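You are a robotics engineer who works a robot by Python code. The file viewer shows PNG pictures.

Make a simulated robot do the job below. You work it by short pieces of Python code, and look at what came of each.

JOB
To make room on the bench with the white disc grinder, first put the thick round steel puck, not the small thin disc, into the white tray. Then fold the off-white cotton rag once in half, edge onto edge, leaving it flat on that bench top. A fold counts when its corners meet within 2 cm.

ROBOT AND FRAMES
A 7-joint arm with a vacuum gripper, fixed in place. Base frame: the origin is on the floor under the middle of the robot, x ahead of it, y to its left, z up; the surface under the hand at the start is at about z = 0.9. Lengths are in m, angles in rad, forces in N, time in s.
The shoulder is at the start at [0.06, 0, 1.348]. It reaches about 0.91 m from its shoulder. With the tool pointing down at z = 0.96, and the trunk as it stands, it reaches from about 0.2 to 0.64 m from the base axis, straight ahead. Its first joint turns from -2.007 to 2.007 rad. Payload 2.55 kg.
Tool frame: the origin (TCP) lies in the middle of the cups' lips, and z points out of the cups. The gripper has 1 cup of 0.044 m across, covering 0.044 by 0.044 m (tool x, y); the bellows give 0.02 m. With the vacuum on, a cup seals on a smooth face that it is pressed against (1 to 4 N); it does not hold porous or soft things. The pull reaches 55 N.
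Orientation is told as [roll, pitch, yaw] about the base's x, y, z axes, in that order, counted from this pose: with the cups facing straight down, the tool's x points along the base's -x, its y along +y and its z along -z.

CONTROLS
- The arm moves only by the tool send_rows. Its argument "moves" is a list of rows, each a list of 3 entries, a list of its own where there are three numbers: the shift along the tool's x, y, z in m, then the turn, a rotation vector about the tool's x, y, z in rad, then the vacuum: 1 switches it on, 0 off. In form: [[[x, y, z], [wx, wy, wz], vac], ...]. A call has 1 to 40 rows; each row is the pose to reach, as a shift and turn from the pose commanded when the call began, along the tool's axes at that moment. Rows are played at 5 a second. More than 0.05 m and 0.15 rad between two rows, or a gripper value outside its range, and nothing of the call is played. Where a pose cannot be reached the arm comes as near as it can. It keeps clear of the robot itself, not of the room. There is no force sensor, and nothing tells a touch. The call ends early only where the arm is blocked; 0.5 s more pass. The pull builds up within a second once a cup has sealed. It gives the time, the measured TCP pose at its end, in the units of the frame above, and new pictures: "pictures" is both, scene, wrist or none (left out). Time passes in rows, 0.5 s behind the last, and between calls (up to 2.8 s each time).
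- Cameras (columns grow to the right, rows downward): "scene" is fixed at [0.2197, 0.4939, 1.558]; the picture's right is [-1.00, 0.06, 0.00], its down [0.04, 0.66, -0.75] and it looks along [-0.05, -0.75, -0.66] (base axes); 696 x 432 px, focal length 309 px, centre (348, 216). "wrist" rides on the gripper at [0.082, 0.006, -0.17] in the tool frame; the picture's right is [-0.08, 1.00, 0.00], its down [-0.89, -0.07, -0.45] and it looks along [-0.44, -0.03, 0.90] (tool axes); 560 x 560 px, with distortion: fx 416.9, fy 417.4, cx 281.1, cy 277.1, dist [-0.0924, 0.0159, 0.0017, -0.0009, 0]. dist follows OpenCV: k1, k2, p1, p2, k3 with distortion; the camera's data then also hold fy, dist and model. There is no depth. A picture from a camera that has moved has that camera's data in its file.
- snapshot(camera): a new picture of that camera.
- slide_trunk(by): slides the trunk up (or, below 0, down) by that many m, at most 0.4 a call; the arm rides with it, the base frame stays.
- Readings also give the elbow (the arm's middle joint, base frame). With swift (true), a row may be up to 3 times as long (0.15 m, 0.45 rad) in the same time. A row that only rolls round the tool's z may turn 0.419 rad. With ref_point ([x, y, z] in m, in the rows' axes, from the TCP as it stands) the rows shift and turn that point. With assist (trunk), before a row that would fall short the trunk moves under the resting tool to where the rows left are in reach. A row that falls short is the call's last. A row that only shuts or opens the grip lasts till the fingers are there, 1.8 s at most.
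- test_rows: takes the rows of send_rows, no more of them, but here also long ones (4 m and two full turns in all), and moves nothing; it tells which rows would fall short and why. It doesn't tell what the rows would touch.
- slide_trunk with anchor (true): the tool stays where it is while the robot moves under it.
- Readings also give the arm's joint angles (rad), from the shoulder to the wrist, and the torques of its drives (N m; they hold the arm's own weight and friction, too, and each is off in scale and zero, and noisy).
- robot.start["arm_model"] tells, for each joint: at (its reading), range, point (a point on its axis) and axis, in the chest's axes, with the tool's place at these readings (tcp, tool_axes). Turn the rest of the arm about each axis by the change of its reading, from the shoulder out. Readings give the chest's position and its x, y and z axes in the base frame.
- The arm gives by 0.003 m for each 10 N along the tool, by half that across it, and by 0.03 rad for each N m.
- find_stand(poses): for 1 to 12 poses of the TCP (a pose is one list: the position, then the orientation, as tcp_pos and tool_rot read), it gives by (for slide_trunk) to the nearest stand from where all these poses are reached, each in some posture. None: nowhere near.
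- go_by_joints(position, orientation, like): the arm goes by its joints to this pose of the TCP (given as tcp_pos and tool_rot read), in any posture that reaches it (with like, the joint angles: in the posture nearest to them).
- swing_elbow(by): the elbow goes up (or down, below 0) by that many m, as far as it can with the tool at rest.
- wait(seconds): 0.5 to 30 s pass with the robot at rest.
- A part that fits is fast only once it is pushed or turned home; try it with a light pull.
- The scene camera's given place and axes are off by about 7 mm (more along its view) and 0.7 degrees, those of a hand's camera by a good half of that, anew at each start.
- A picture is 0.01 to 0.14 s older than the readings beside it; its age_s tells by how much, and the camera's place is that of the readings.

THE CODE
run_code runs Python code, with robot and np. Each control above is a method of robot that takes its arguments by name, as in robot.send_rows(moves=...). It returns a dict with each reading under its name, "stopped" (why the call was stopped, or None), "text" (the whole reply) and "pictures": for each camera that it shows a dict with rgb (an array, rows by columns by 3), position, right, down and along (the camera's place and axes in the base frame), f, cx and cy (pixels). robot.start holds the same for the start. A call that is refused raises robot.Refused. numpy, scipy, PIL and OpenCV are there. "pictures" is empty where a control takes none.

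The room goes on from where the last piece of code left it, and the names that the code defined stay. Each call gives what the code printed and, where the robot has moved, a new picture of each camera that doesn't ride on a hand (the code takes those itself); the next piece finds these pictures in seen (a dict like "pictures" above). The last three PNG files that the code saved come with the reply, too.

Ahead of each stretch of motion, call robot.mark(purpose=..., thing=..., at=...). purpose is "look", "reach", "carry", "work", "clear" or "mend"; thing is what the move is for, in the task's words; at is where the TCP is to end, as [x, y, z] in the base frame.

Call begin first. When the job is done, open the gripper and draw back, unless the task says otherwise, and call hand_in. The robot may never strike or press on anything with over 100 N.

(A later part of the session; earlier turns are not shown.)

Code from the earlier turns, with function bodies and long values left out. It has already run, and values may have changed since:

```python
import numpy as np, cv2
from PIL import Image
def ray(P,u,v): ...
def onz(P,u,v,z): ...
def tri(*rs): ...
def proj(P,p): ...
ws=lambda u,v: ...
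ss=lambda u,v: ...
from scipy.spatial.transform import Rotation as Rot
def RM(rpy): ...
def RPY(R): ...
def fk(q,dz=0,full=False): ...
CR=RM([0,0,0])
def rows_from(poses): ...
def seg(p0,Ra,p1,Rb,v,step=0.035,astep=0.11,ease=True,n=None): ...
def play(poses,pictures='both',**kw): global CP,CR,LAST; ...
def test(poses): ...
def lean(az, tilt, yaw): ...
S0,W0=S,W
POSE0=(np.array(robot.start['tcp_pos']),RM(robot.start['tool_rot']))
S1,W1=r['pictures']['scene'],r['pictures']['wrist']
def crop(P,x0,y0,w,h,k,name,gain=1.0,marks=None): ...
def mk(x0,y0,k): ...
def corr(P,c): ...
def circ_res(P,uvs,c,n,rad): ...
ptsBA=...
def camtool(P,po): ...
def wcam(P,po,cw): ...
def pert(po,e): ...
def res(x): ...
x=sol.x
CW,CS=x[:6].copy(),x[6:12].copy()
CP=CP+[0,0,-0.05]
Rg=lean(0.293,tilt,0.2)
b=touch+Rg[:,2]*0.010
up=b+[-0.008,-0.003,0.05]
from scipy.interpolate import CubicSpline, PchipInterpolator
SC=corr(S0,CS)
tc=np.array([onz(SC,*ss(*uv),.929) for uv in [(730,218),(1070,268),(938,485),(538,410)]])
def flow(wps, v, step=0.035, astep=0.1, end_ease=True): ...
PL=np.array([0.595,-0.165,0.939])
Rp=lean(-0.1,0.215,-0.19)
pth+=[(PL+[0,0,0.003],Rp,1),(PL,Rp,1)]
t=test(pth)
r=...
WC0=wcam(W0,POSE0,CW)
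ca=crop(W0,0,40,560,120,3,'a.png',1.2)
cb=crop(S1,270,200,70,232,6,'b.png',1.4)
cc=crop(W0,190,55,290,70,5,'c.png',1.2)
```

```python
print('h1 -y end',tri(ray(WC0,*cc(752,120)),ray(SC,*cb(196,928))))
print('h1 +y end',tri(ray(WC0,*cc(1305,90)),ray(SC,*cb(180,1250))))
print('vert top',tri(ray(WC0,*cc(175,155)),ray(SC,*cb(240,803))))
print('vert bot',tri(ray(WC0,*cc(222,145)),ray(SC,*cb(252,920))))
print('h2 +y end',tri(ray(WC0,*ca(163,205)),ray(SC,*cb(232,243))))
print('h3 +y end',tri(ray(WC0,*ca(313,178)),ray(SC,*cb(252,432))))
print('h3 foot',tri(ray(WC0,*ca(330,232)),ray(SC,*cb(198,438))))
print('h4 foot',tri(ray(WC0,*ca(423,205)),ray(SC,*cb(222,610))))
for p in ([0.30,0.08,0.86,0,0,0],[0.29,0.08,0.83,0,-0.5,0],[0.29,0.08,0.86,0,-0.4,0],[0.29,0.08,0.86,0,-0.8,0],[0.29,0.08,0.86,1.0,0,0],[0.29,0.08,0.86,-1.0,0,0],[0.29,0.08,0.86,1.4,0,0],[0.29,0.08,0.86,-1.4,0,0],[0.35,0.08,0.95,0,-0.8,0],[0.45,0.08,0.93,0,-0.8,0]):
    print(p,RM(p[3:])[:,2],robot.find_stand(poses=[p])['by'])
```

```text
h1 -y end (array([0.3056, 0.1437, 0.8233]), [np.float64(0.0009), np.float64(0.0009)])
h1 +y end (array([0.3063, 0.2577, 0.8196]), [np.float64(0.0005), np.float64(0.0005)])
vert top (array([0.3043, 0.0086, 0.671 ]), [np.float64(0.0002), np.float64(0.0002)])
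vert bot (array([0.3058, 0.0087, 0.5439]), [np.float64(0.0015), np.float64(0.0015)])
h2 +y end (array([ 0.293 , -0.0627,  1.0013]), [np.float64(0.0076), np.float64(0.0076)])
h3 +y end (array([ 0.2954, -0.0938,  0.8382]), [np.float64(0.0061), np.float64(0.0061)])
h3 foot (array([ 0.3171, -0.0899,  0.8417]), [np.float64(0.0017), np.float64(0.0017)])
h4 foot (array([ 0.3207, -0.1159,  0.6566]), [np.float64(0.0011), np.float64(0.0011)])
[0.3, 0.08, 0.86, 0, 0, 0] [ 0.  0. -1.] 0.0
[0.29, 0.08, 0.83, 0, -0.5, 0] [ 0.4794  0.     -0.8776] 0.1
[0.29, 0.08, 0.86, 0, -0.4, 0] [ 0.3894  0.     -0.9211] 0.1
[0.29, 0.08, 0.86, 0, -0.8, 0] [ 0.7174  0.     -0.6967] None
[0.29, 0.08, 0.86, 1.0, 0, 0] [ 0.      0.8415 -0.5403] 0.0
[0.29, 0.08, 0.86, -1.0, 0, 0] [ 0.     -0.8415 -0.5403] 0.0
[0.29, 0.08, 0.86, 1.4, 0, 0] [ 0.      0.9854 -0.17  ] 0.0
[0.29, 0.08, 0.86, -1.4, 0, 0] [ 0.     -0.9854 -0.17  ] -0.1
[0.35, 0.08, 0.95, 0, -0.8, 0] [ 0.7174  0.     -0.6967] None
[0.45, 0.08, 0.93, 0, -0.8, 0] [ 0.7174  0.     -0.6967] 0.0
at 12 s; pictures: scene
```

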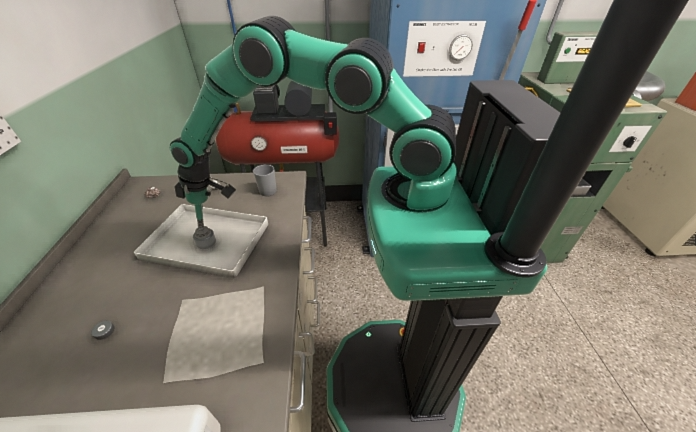

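```python
RAG=x[23:35].reshape(4,3).copy(); RC=RAG.mean(0); print(RC)
robot.mark(purpose='carry',thing='thick round steel puck',at=(PL-[0,0,0.004]).tolist())
p1=PL-[0,0,0.004]
r=play([(p1,Rp,1),(p1,Rp,0),(p1+[0,0,0.002],Rp,0)],pictures='none')
Rr=RM([0,0,0.07]); PR=np.array([RC[0]+0.004,RC[1],0.93])
pth=flow([(PL+[-0.004,0,0.03],Rp),([0.56,-0.07,0.99],lean(-0.1,0.13,-0.1)),([0.505,0.08,0.975],lean(0,0.02,0.04)),(PR,Rr)],0)
print(len(pth)); t=test(pth)
if 'every row' in t and r['joint torques'][1]<0:
    robot.mark(purpose='reach',thing='off-white cotton rag',at=[PR[0],PR[1],0.9])
    r=play(pth); S2,W2=r['pictures']['scene'],r['pictures']['wrist']; POSE2=(np.array(r['tcp_pos']),RM(r['tool_rot']))
    crop(W2,0,0,560,560,2,'a.png',1.0); crop(S2,120,170,220,230,5,'b.png',1.0)
```

```text
[0.4893 0.1103 0.9032]
stopped None [] t 13.2 tcp [0.5971, -0.1675, 0.9379] cmd [ 0.595 -0.165  0.937] rot [0.017, -0.211, -0.191] cmd [ 0.0196 -0.2141 -0.1921]
 q [0.323, 0.853, 0.339, 1.257, 0.094, 0.489, -0.213] tau [-0.14, -15.51, -9.0, -3.99, 0.04, 0.02, -0.07] chest [0.0003, 0.0012, 1.2992]
14
every row is in reach
stopped None [] t 16.5 tcp [0.4939, 0.1103, 0.9314] cmd [0.4933 0.1103 0.93  ] rot [0.001, -0.002, 0.073] cmd [-0.    0.    0.07]
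 q [-0.246, 0.675, 0.436, 1.497, 0.002, 0.529, 0.173] tau [-0.75, -14.33, -9.18, -4.05, 0.02, 0.06, -0.07] chest [0.0013, 0.0016, 1.2994]
at 16 s; pictures: scene, a.png, b.png
```

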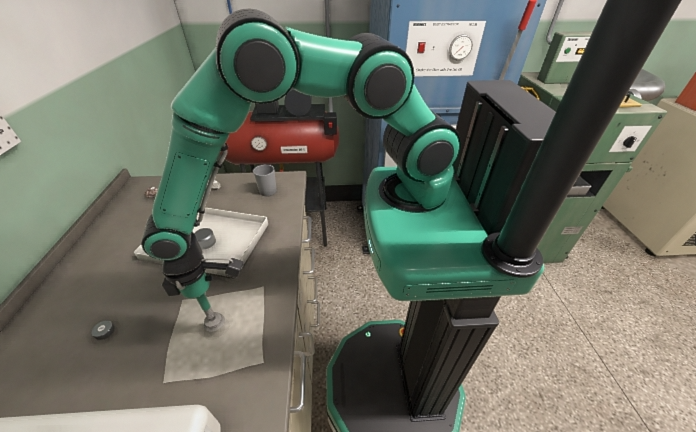

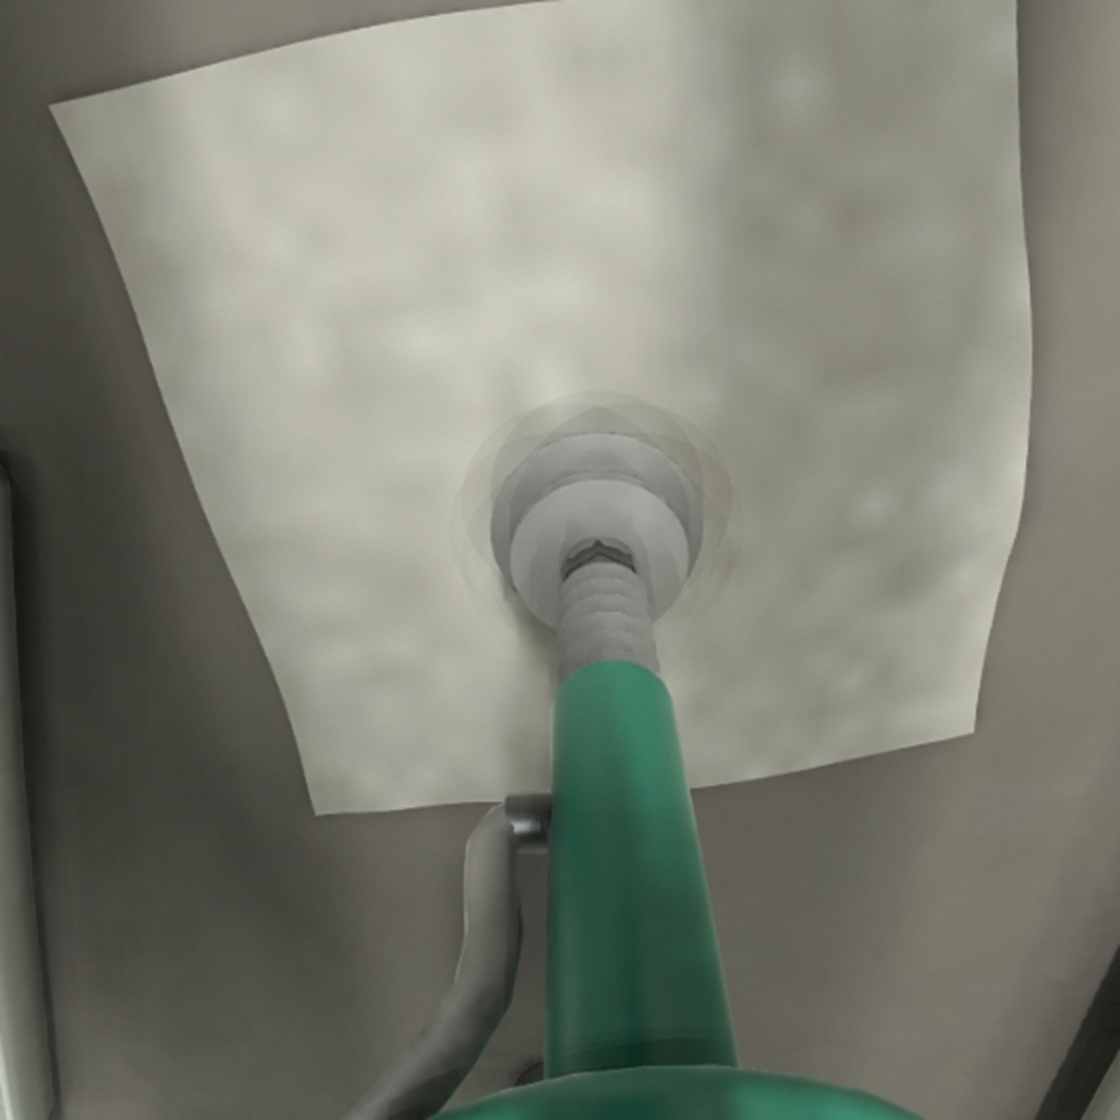

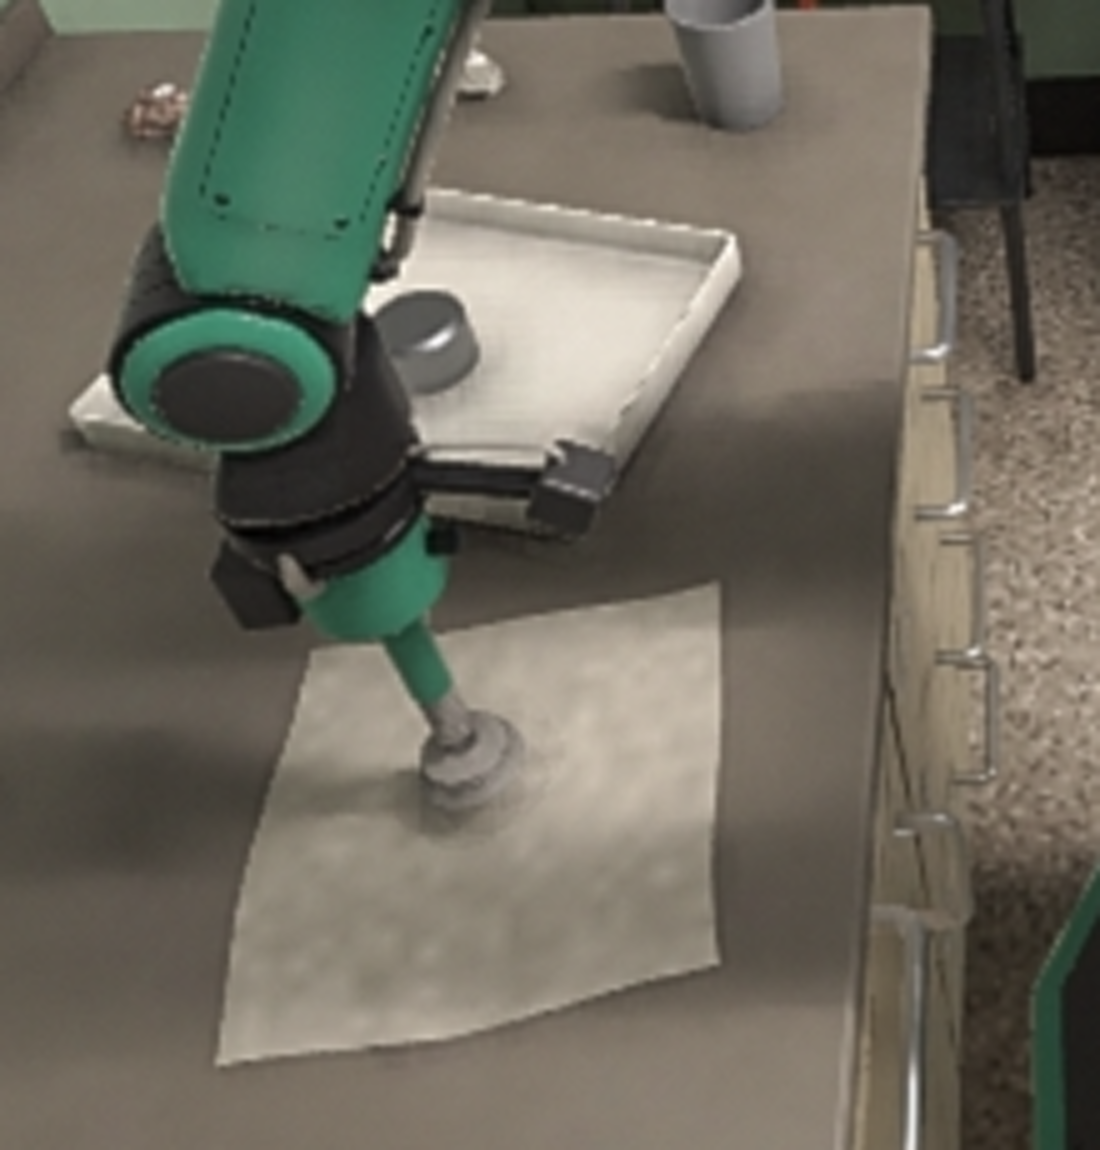

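```python
def topview(P,z=0.903,x0=0.27,x1=0.65,y0=-0.05,y1=0.29,res=0.0004):
    xs=np.arange(x0,x1,res); ys=np.arange(y0,y1,res)
    X,Y=np.meshgrid(xs,ys,indexing='ij')
    q=np.stack([X,Y,np.full_like(X,z)],-1)-P['position']
    a,b_,c=q@P['right'],q@P['down'],q@P['along']; xn,yn=a/c,b_/c
    if 'dist' in P:
        k1,k2,p1,p2,k3=P['dist']; r2=xn*xn+yn*yn; f=1+k1*r2+k2*r2*r2
        xd=xn*f+2*p1*xn*yn+p2*(r2+2*xn*xn); yd=yn*f+p1*(r2+2*yn*yn)+2*p2*xn*yn
        u,v=P['cx']+P['f']*xd,P['cy']+P['fy']*yd
    else: u,v=P['cx']+P['f']*xn,P['cy']+P['f']*yn
    u[c<0.01]=-10
    return cv2.remap(P['rgb'],u.astype(np.float32),v.astype(np.float32),cv2.INTER_CUBIC)
WC2=wcam(W2,POSE2,CW)
ims=[topview(P).mean(2) for P in (WC0,WC2,corr(S1,CS))]
Image.fromarray(np.clip(np.stack(ims,-1)*1.2,0,255).astype(np.uint8)).save('a.png')
for k,uv,i in (('A',(49,104),0),('C',(974,733),2),('D',(316,815),3)):
    o=ptsBA[k]; print(k,tri(ray(WC2,*ws(*uv)),ray(WC0,*o[0][1]),ray(SC,*o[1][1])))
```

```text
A (array([ 0.4056, -0.0014,  0.9058]), [np.float64(0.0004), np.float64(0.0007), np.float64(0.0003)])
C (array([0.5729, 0.223 , 0.9035]), [np.float64(0.0004), np.float64(0.0005), np.float64(0.0001)])
D (array([0.6023, 0.0263, 0.9012]), [np.float64(0.0006), np.float64(0.0005), np.float64(0.0002)])
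at 16 s; pictures: a.png
```

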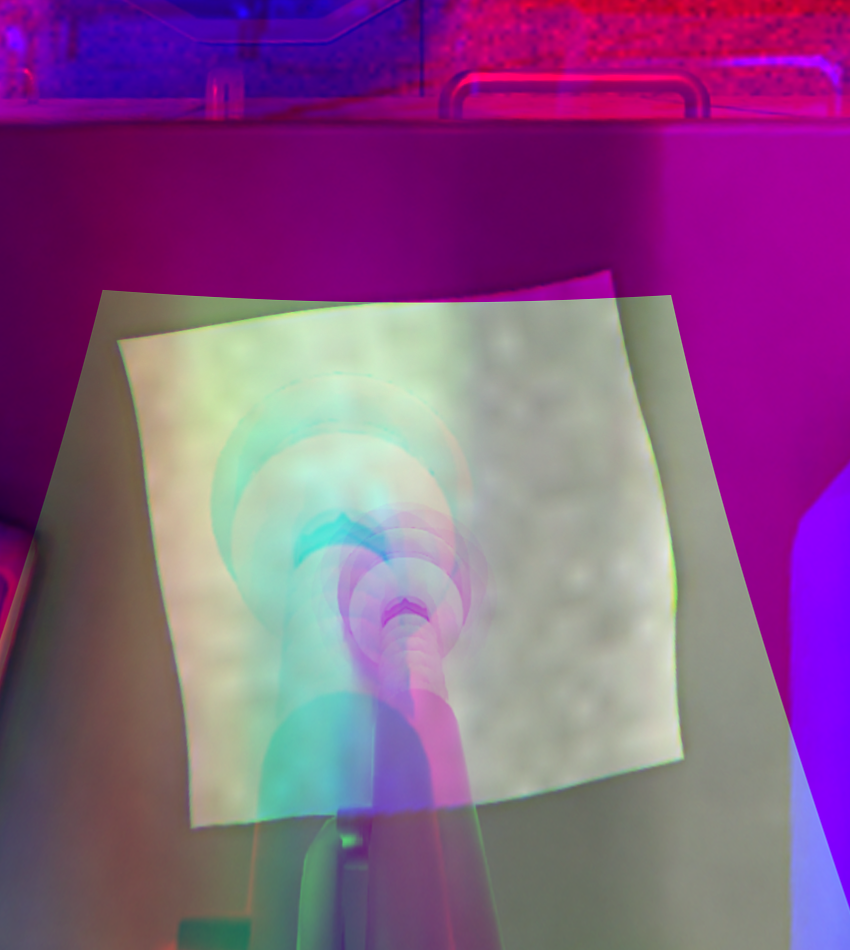

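```python
robot.mark(purpose='reach',thing='off-white cotton rag',at=[PR[0],PR[1],0.897])
pp=np.array([PR[0],PR[1],0.897])
r=play([(pp+[0,0,0.018],Rr,1),(pp+[0,0,0.008],Rr,1),(pp+[0,0,0.003],Rr,1),(pp,Rr,1),(pp,Rr,1)])
crop(r['pictures']['wrist'],0,0,560,560,2,'a.png',1.0); crop(r['pictures']['scene'],140,260,180,140,6,'b.png',1.0)
```

```text
stopped None [] t 17.6 tcp [0.4928, 0.1078, 0.8993] cmd [0.4933 0.1103 0.897 ] rot [0.001, -0.002, 0.071] cmd [0.   0.   0.07]
 q [-0.243, 0.764, 0.449, 1.438, 0.003, 0.49, 0.169] tau [-0.18, 11.55, 11.42, 5.9, 0.05, -0.9, -0.1] chest [-0.0031, 0.0019, 1.2997]
at 18 s; pictures: scene, a.png, b.png
```

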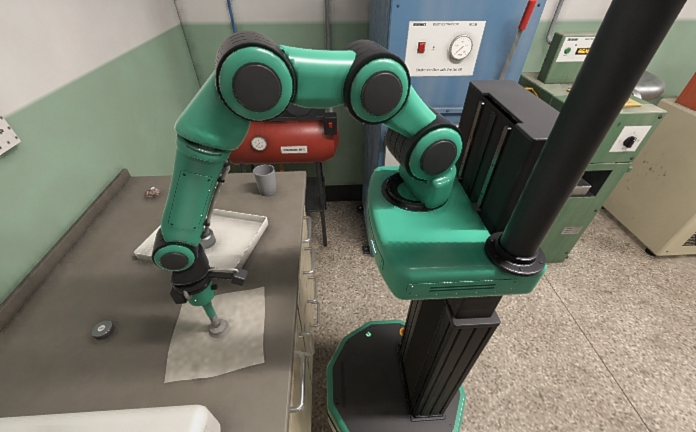

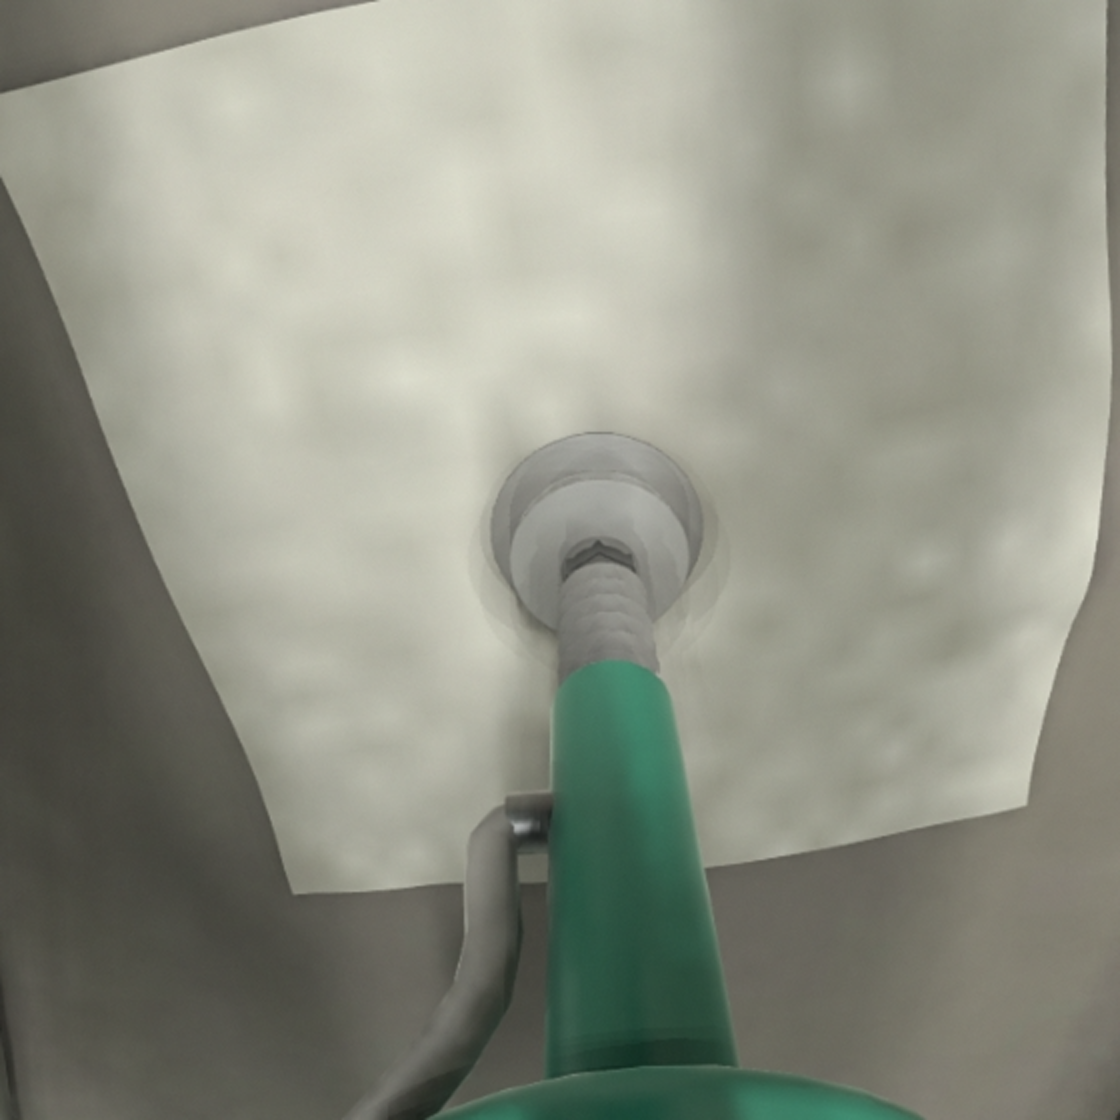

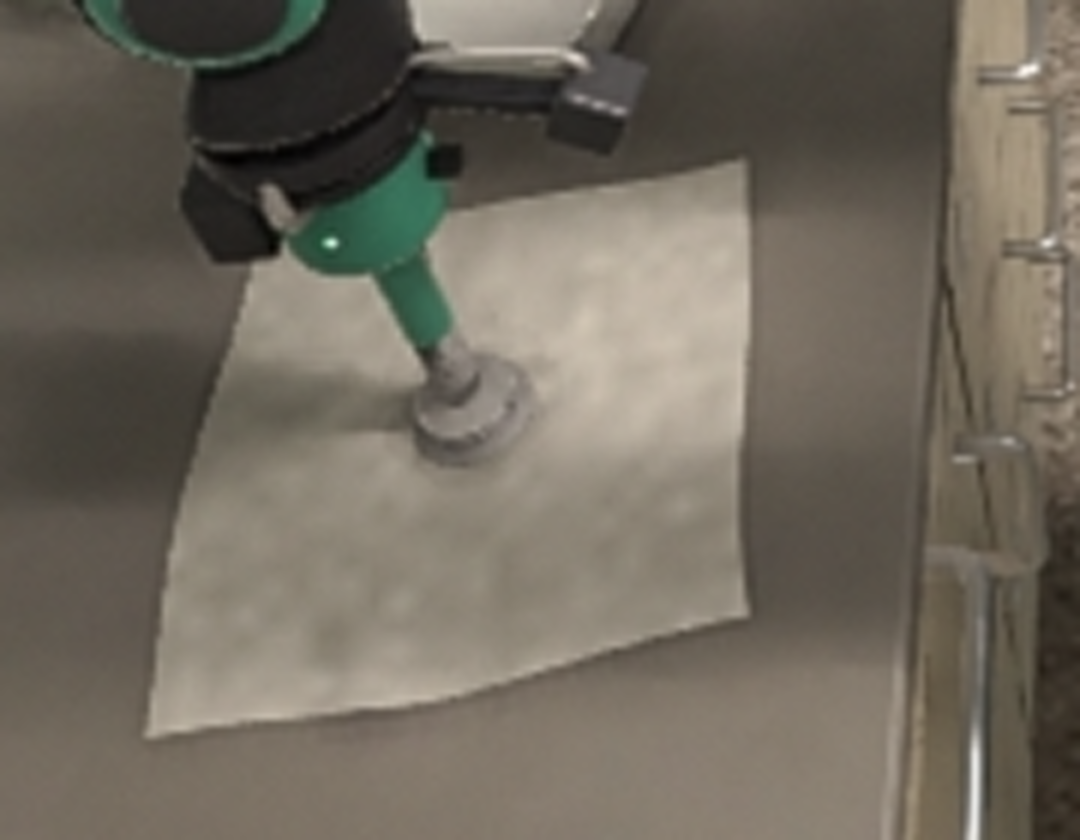

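```python
robot.mark(purpose='look',thing='off-white cotton rag',at=(pp+[0,0,0.018]).tolist())
r=play([(pp+[0,0,0.005],Rr,1),(pp+[0,0,0.011],Rr,1),(pp+[0,0,0.018],Rr,1)])
crop(r['pictures']['wrist'],0,0,560,560,2,'a.png',1.0); crop(r['pictures']['scene'],140,260,180,140,6,'b.png',1.0)
```

```text
stopped None [] t 18.6 tcp [0.4864, 0.1072, 0.9034] cmd [0.4933 0.1103 0.915 ] rot [-0.005, 0.009, 0.071] cmd [0.   0.   0.07]
 q [-0.244, 0.737, 0.456, 1.468, 0.0, 0.49, 0.173] tau [-0.65, -7.35, -3.36, -1.59, 0.15, -0.72, -0.05] chest [0.0005, 0.002, 1.2981]
at 19 s; pictures: scene, a.png, b.png
```

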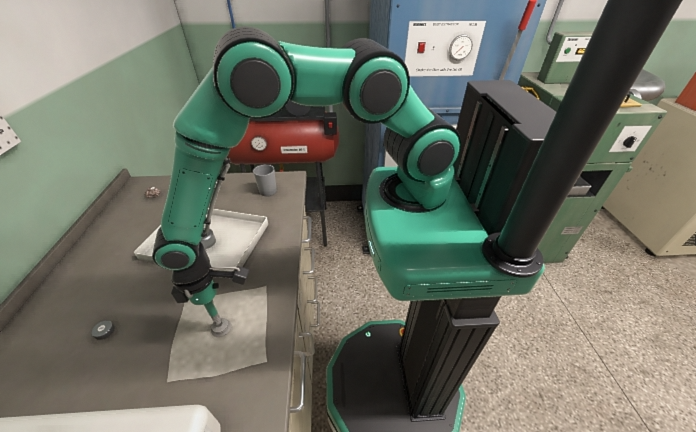

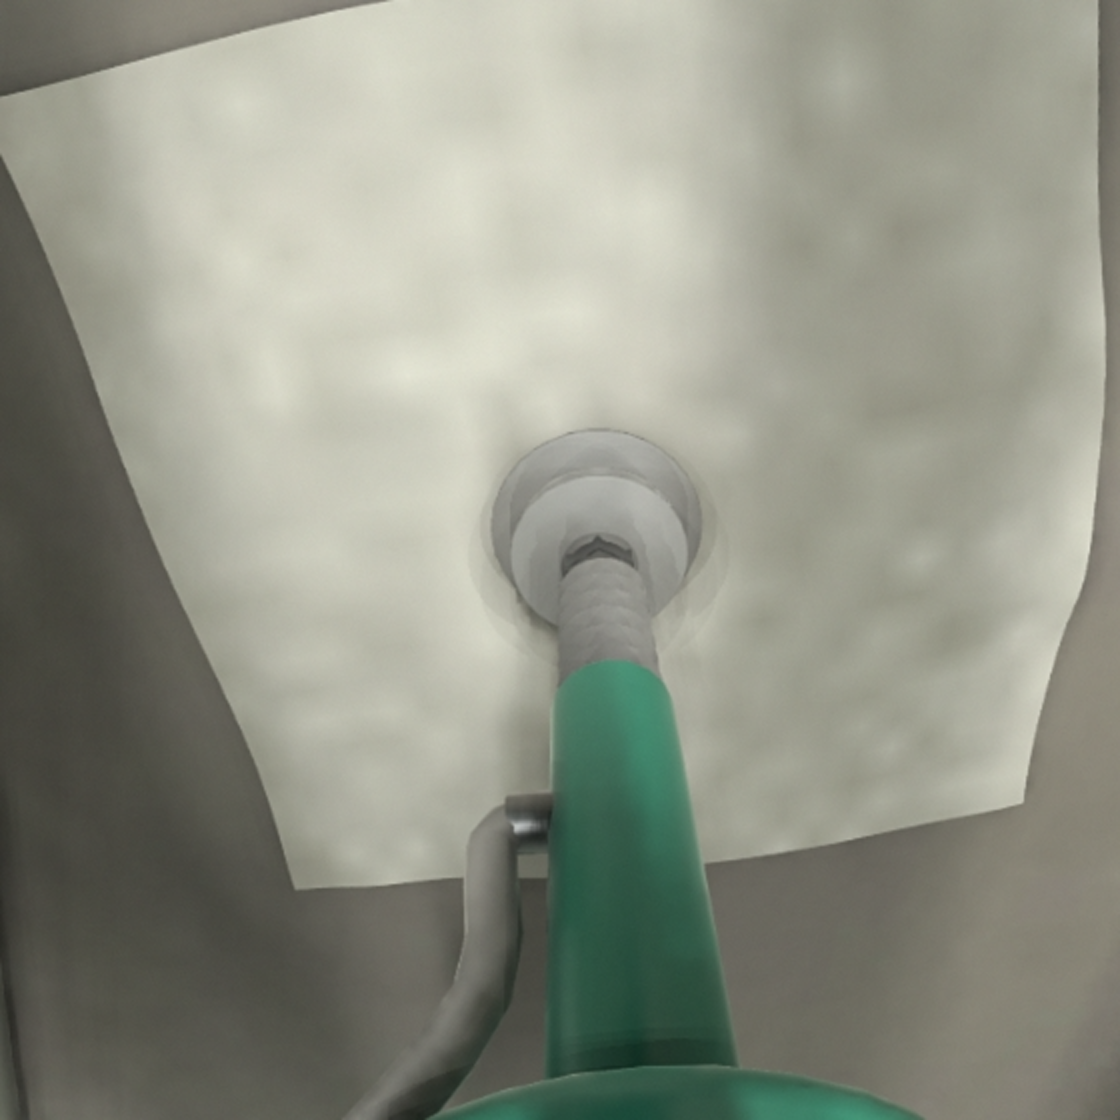

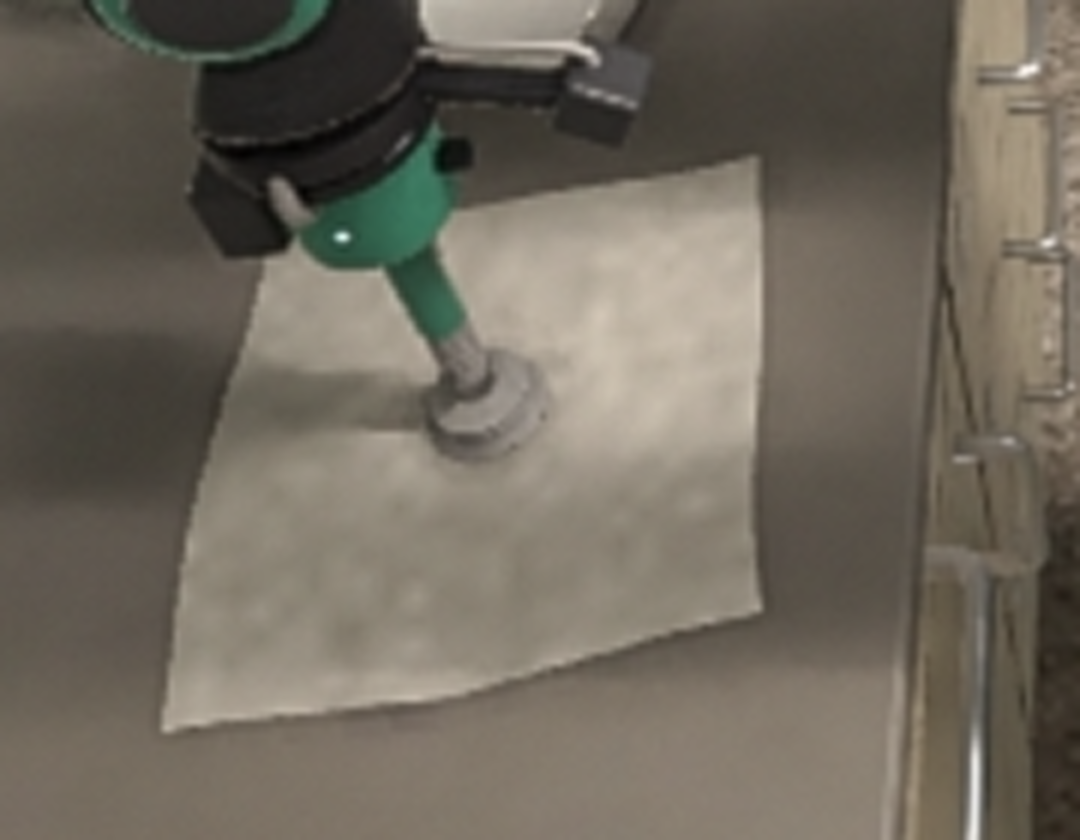

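```python
q1=np.array([0.488,0.108,0.897]); q2=np.array([0.43,0.10,0.896]); Rq=RM([0,0,-0.02])
robot.mark(purpose='work',thing='off-white cotton rag',at=q2.tolist())
pth=[(q1+[0.002,0.001,0.007],Rr,1),(q1,Rr,1),(q1,Rr,0),(q1,Rr,0),(q1,Rr,0)]+seg(q1,Rr,q2,Rq,0,step=0.012)
r=play(pth)
def show(r,name=''):
    global WCn,SCn,POSEn
    POSEn=(np.array(r['tcp_pos']),RM(r['tool_rot']))
    WCn=wcam(r['pictures']['wrist'],POSEn,CW); SCn=corr(r['pictures']['scene'],CS)
    crop(WCn,0,0,560,560,2,'a.png',1.0); crop(SCn,160,250,200,182,6,'b.png',1.1)
show(r)
```

```text
stopped None [] t 22.4 tcp [0.4287, 0.0985, 0.8984] cmd [0.43  0.1   0.896] rot [0.004, -0.004, -0.016] cmd [ 0.    0.   -0.02]
 q [-0.257, 0.595, 0.553, 1.67, 0.01, 0.319, 0.265] tau [-0.01, -13.21, -7.68, -2.58, 0.14, 0.07, -0.1] chest [0.0015, 0.0031, 1.2979]
at 22 s; pictures: scene, a.png, b.png
```

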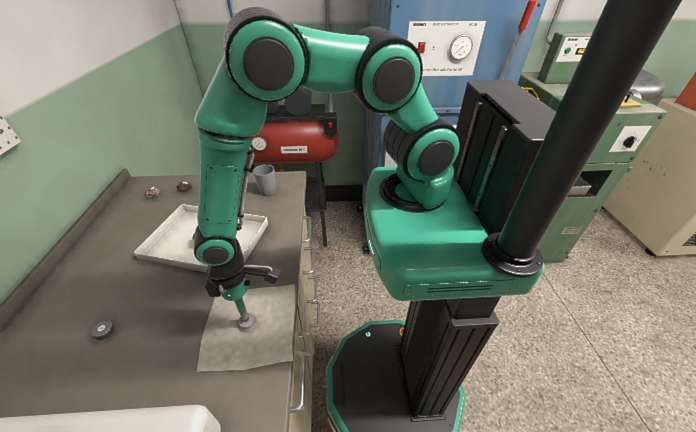

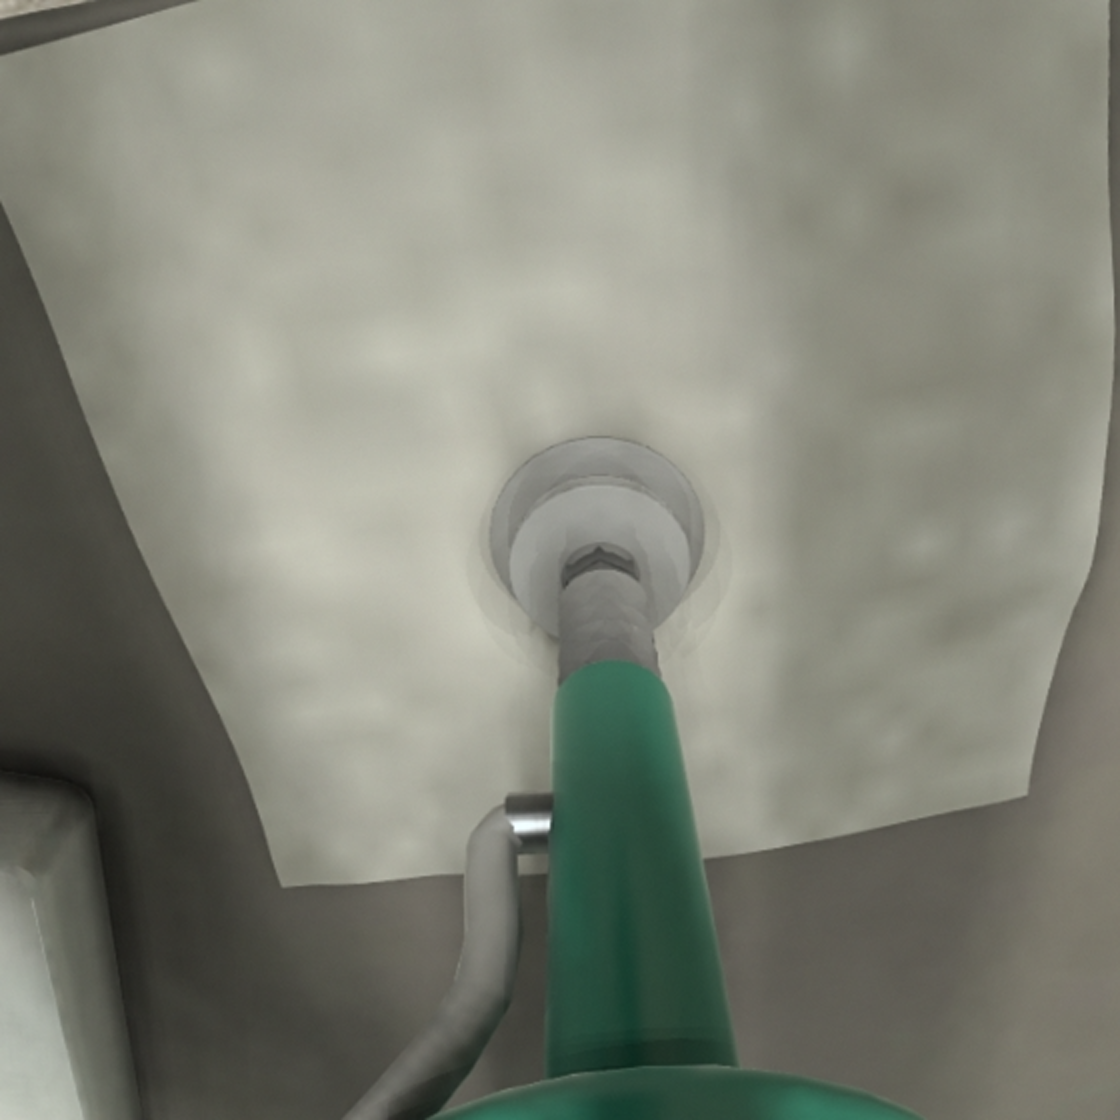

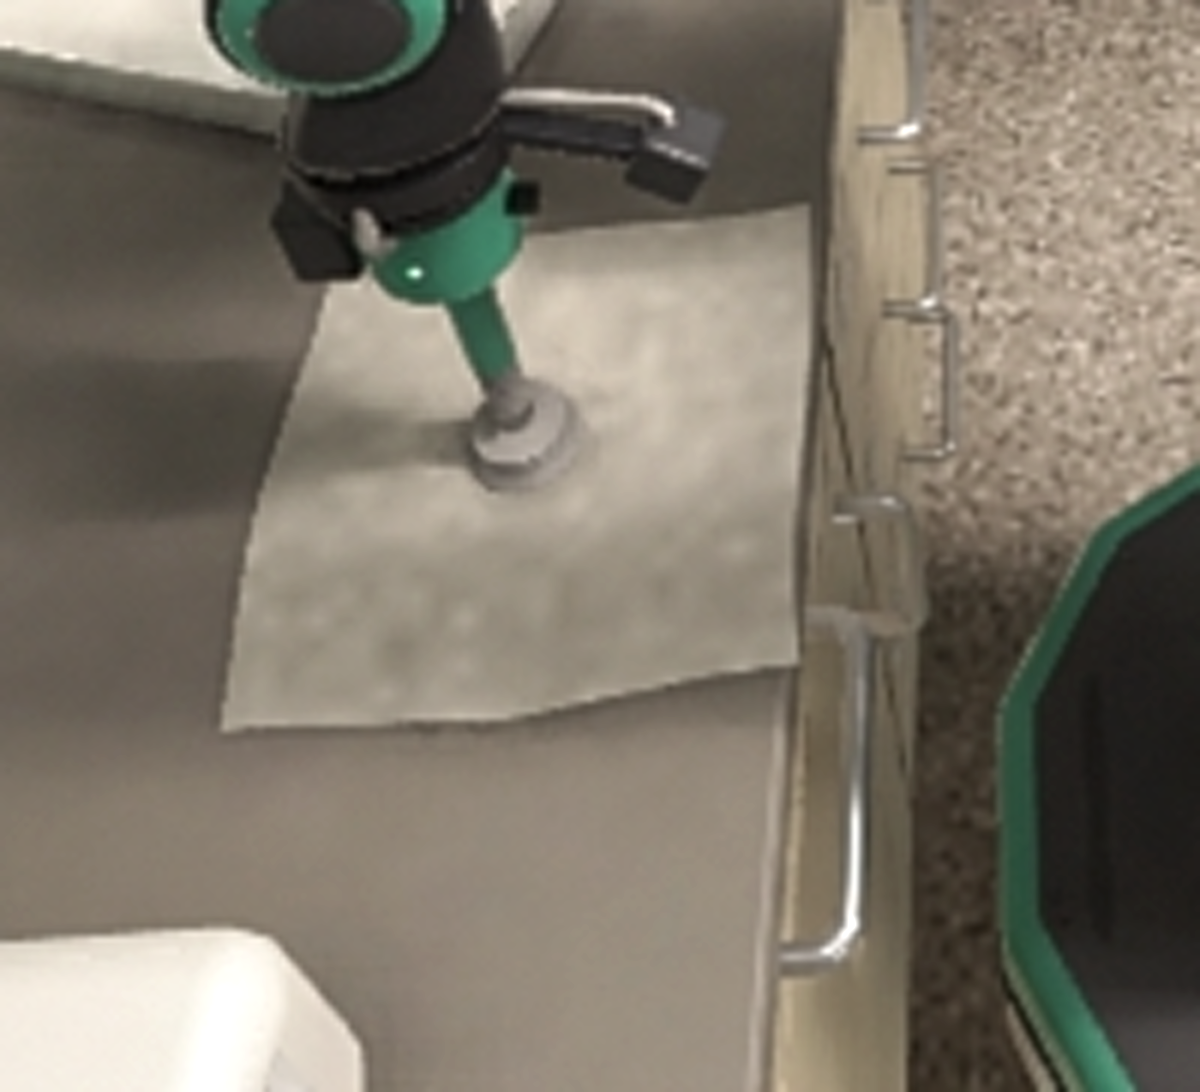

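```python
q3=np.array([0.388,0.09,0.896]); Rq3=RM([0,0,-0.068])
robot.mark(purpose='work',thing='off-white cotton rag',at=q3.tolist())
r=play(seg(CP,CR,q3,Rq3,0,step=0.012)); show(r)
Image.fromarray(topview(SCn,z=0.902,x0=0.24,x1=0.56,y0=-0.06,y1=0.26)).save('c.png')
```

```text
stopped None [] t 23.8 tcp [0.388, 0.0887, 0.8988] cmd [0.388 0.09  0.896] rot [0.0, -0.001, -0.064] cmd [ 0.     0.    -0.068]
 q [-0.264, 0.527, 0.609, 1.792, 0.0, 0.211, 0.326] tau [-0.45, -12.81, -7.46, -2.07, 0.16, 0.11, -0.12] chest [0.0018, 0.0019, 1.3049]
at 24 s; pictures: scene, a.png, b.png, c.png
```

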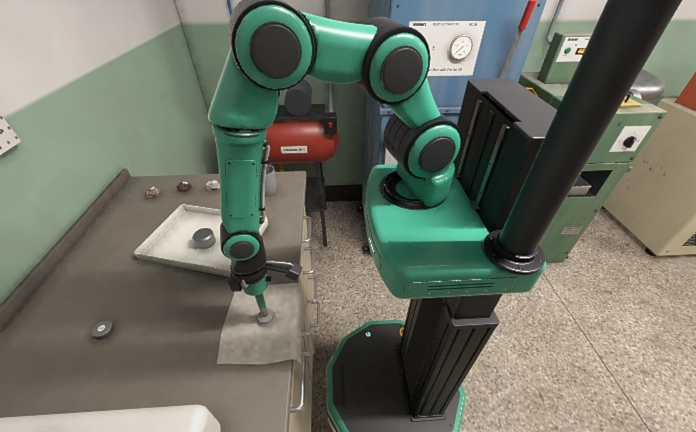

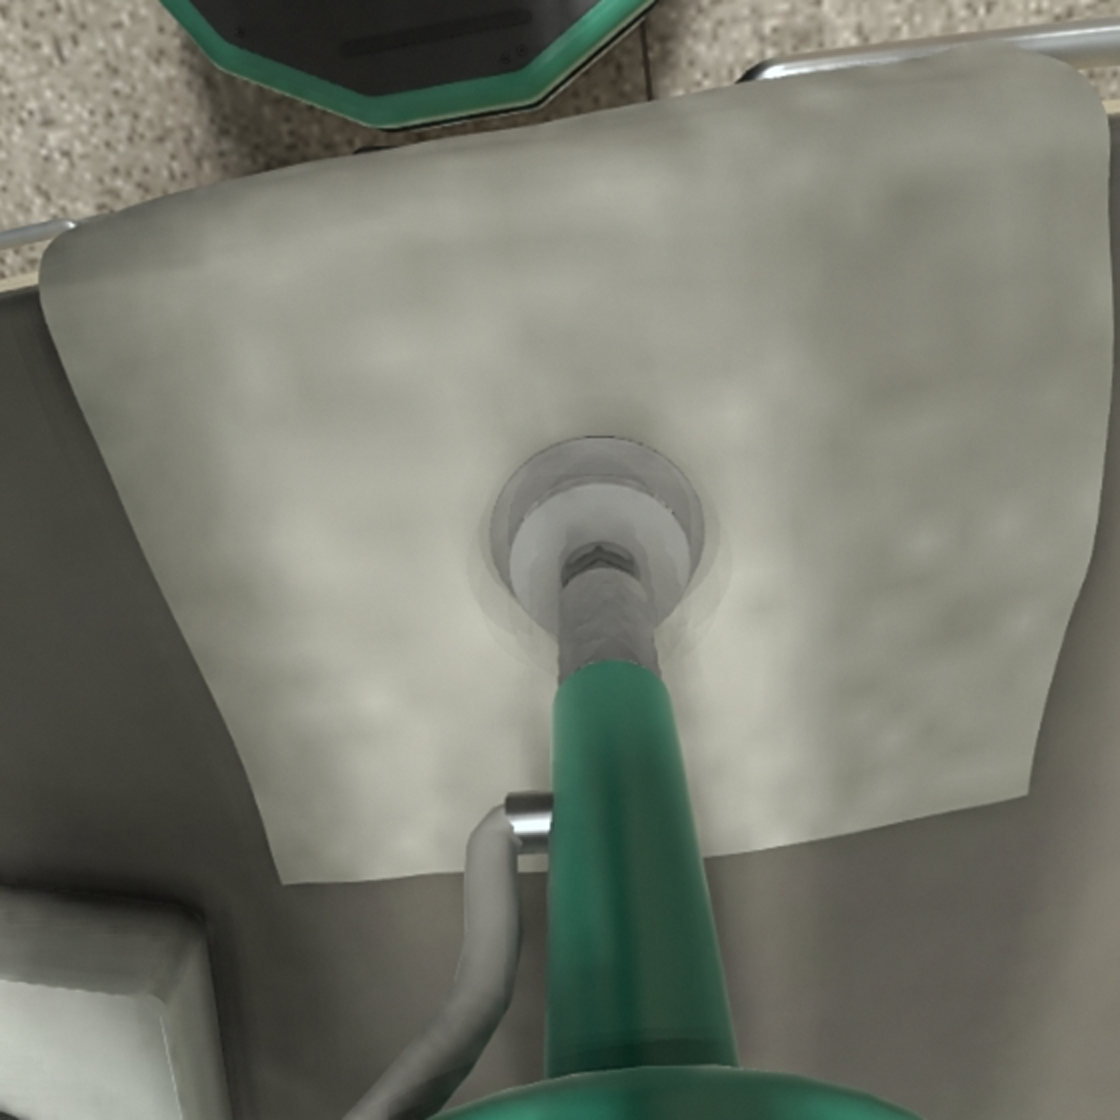

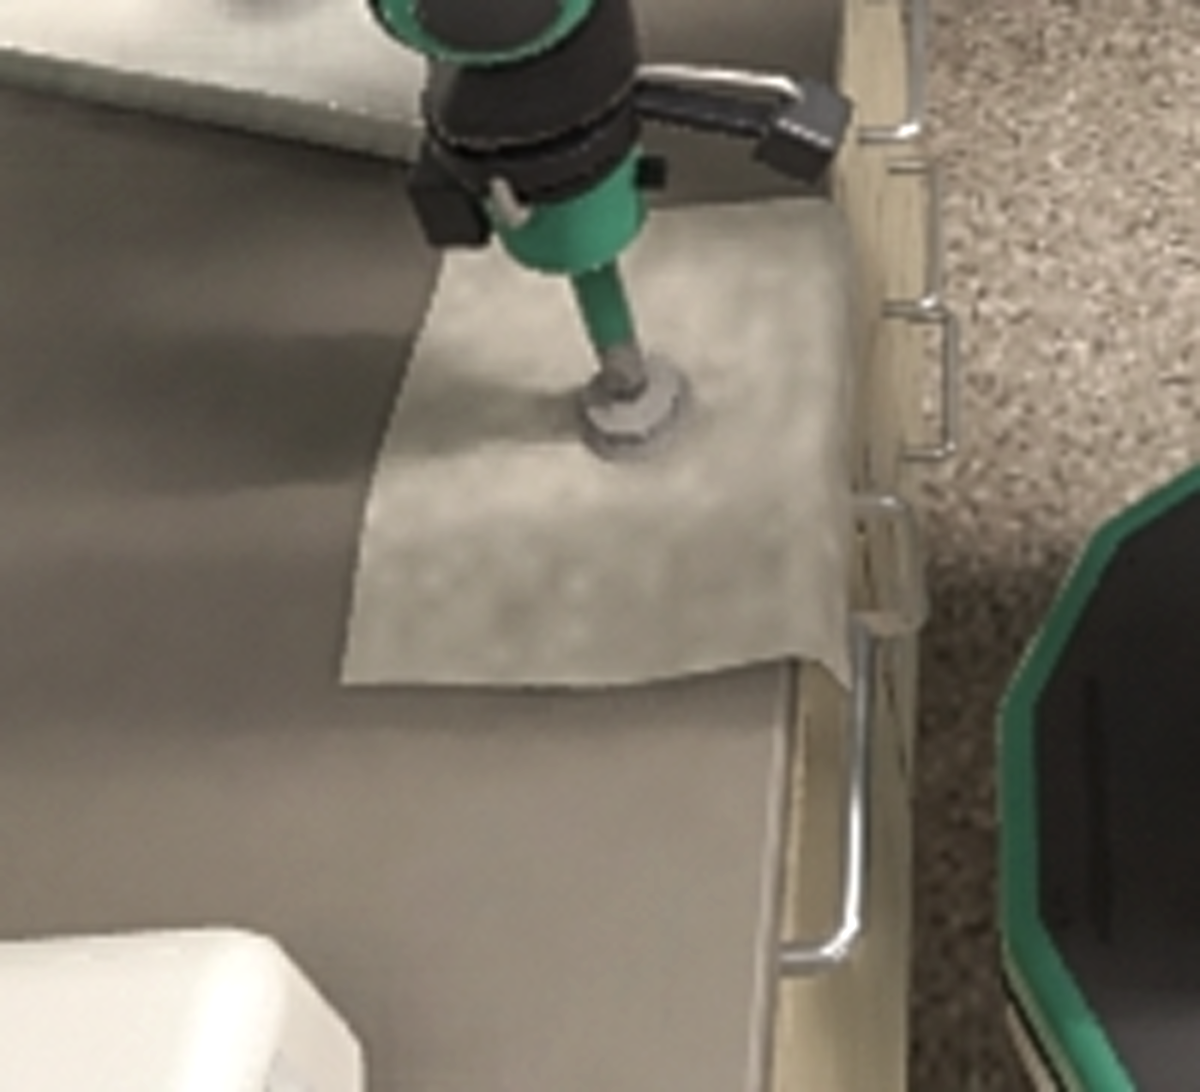

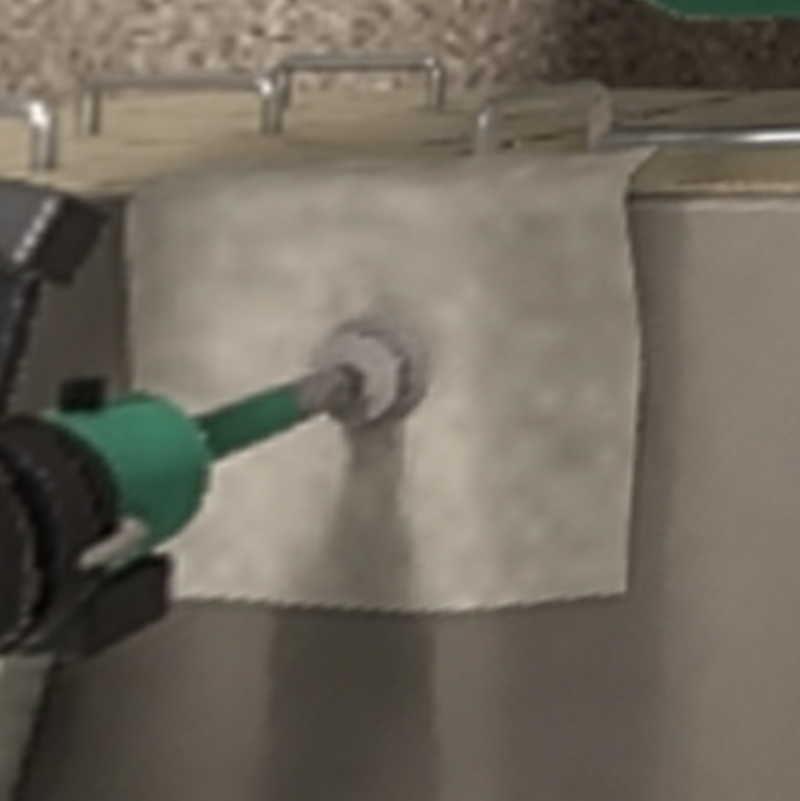

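```python
import time,shutil,os
print(os.cpu_count(), shutil.which('gcc'), shutil.which('cc'))
WC3,SC3,POSE3=WCn,SCn,POSEn
acc=[robot.snapshot(camera='scene')['pictures']['scene']['rgb'].astype(float) for i in range(4)]
Sa=dict(SC3); Sa['rgb']=np.mean(acc,0)
cb=crop(Sa,270,275,50,100,12,'b.png',1.5)
Image.fromarray(topview(WC3,z=0.902,x0=0.28,x1=0.52,y0=-0.04,y1=0.22,res=0.00025)).save('c.png')
for z in (0.90,0.89,0.88,0.87): print(z,onz(SC3,*mk(160,250,6)(851,693),z))
```

```text
2 None None
0.9 [0.2984 0.203  0.9   ]
0.89 [0.2995 0.1986 0.89  ]
0.88 [0.3007 0.1942 0.88  ]
0.87 [0.3018 0.1898 0.87  ]
at 24 s; pictures: b.png, c.png
```

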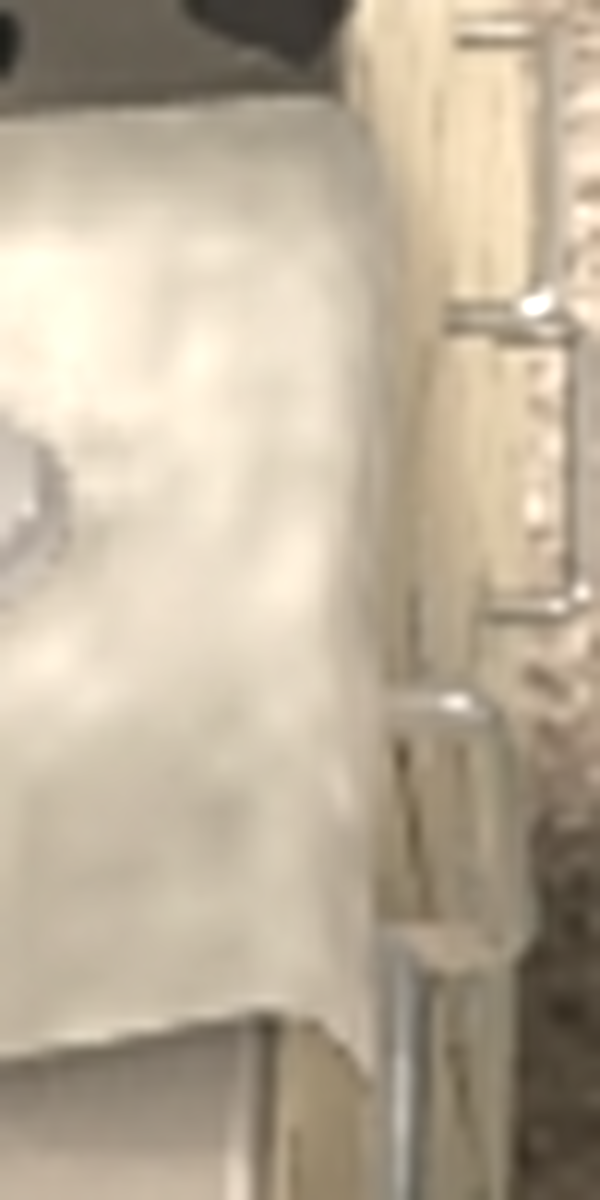

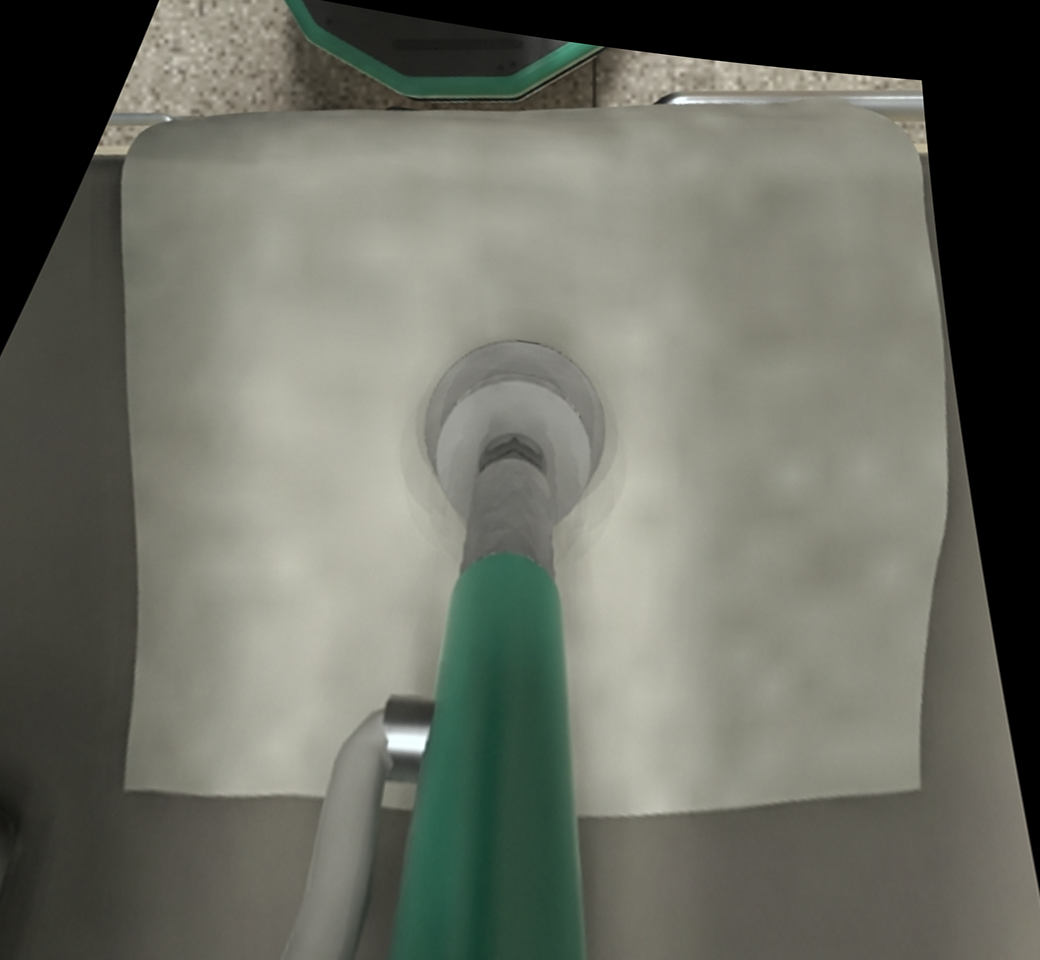

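```python
def ring(po,zz,rad,n=24): return [po[0]+po[1]@np.array([rad*np.cos(a),rad*np.sin(a),zz]) for a in np.linspace(0,2*np.pi,n,endpoint=False)]
prof=[(0,0.0226),(-0.014,0.018),(-0.04,0.008),(-0.11,0.032),(-0.155,0.042),(-0.273,0.05)]
crop(SC,185,110,130,170,7,'a.png',1.4,marks=[proj(SC,p) for zz,rad in prof for p in ring(POSE0,zz,rad)])
crop(WC0,180,190,260,370,3,'b.png',1.2,marks=[proj(WC0,p) for zz,rad in prof[:4] for p in ring(POSE0,zz,rad,40)])
```

```text
at 24 s; pictures: a.png, b.png
```

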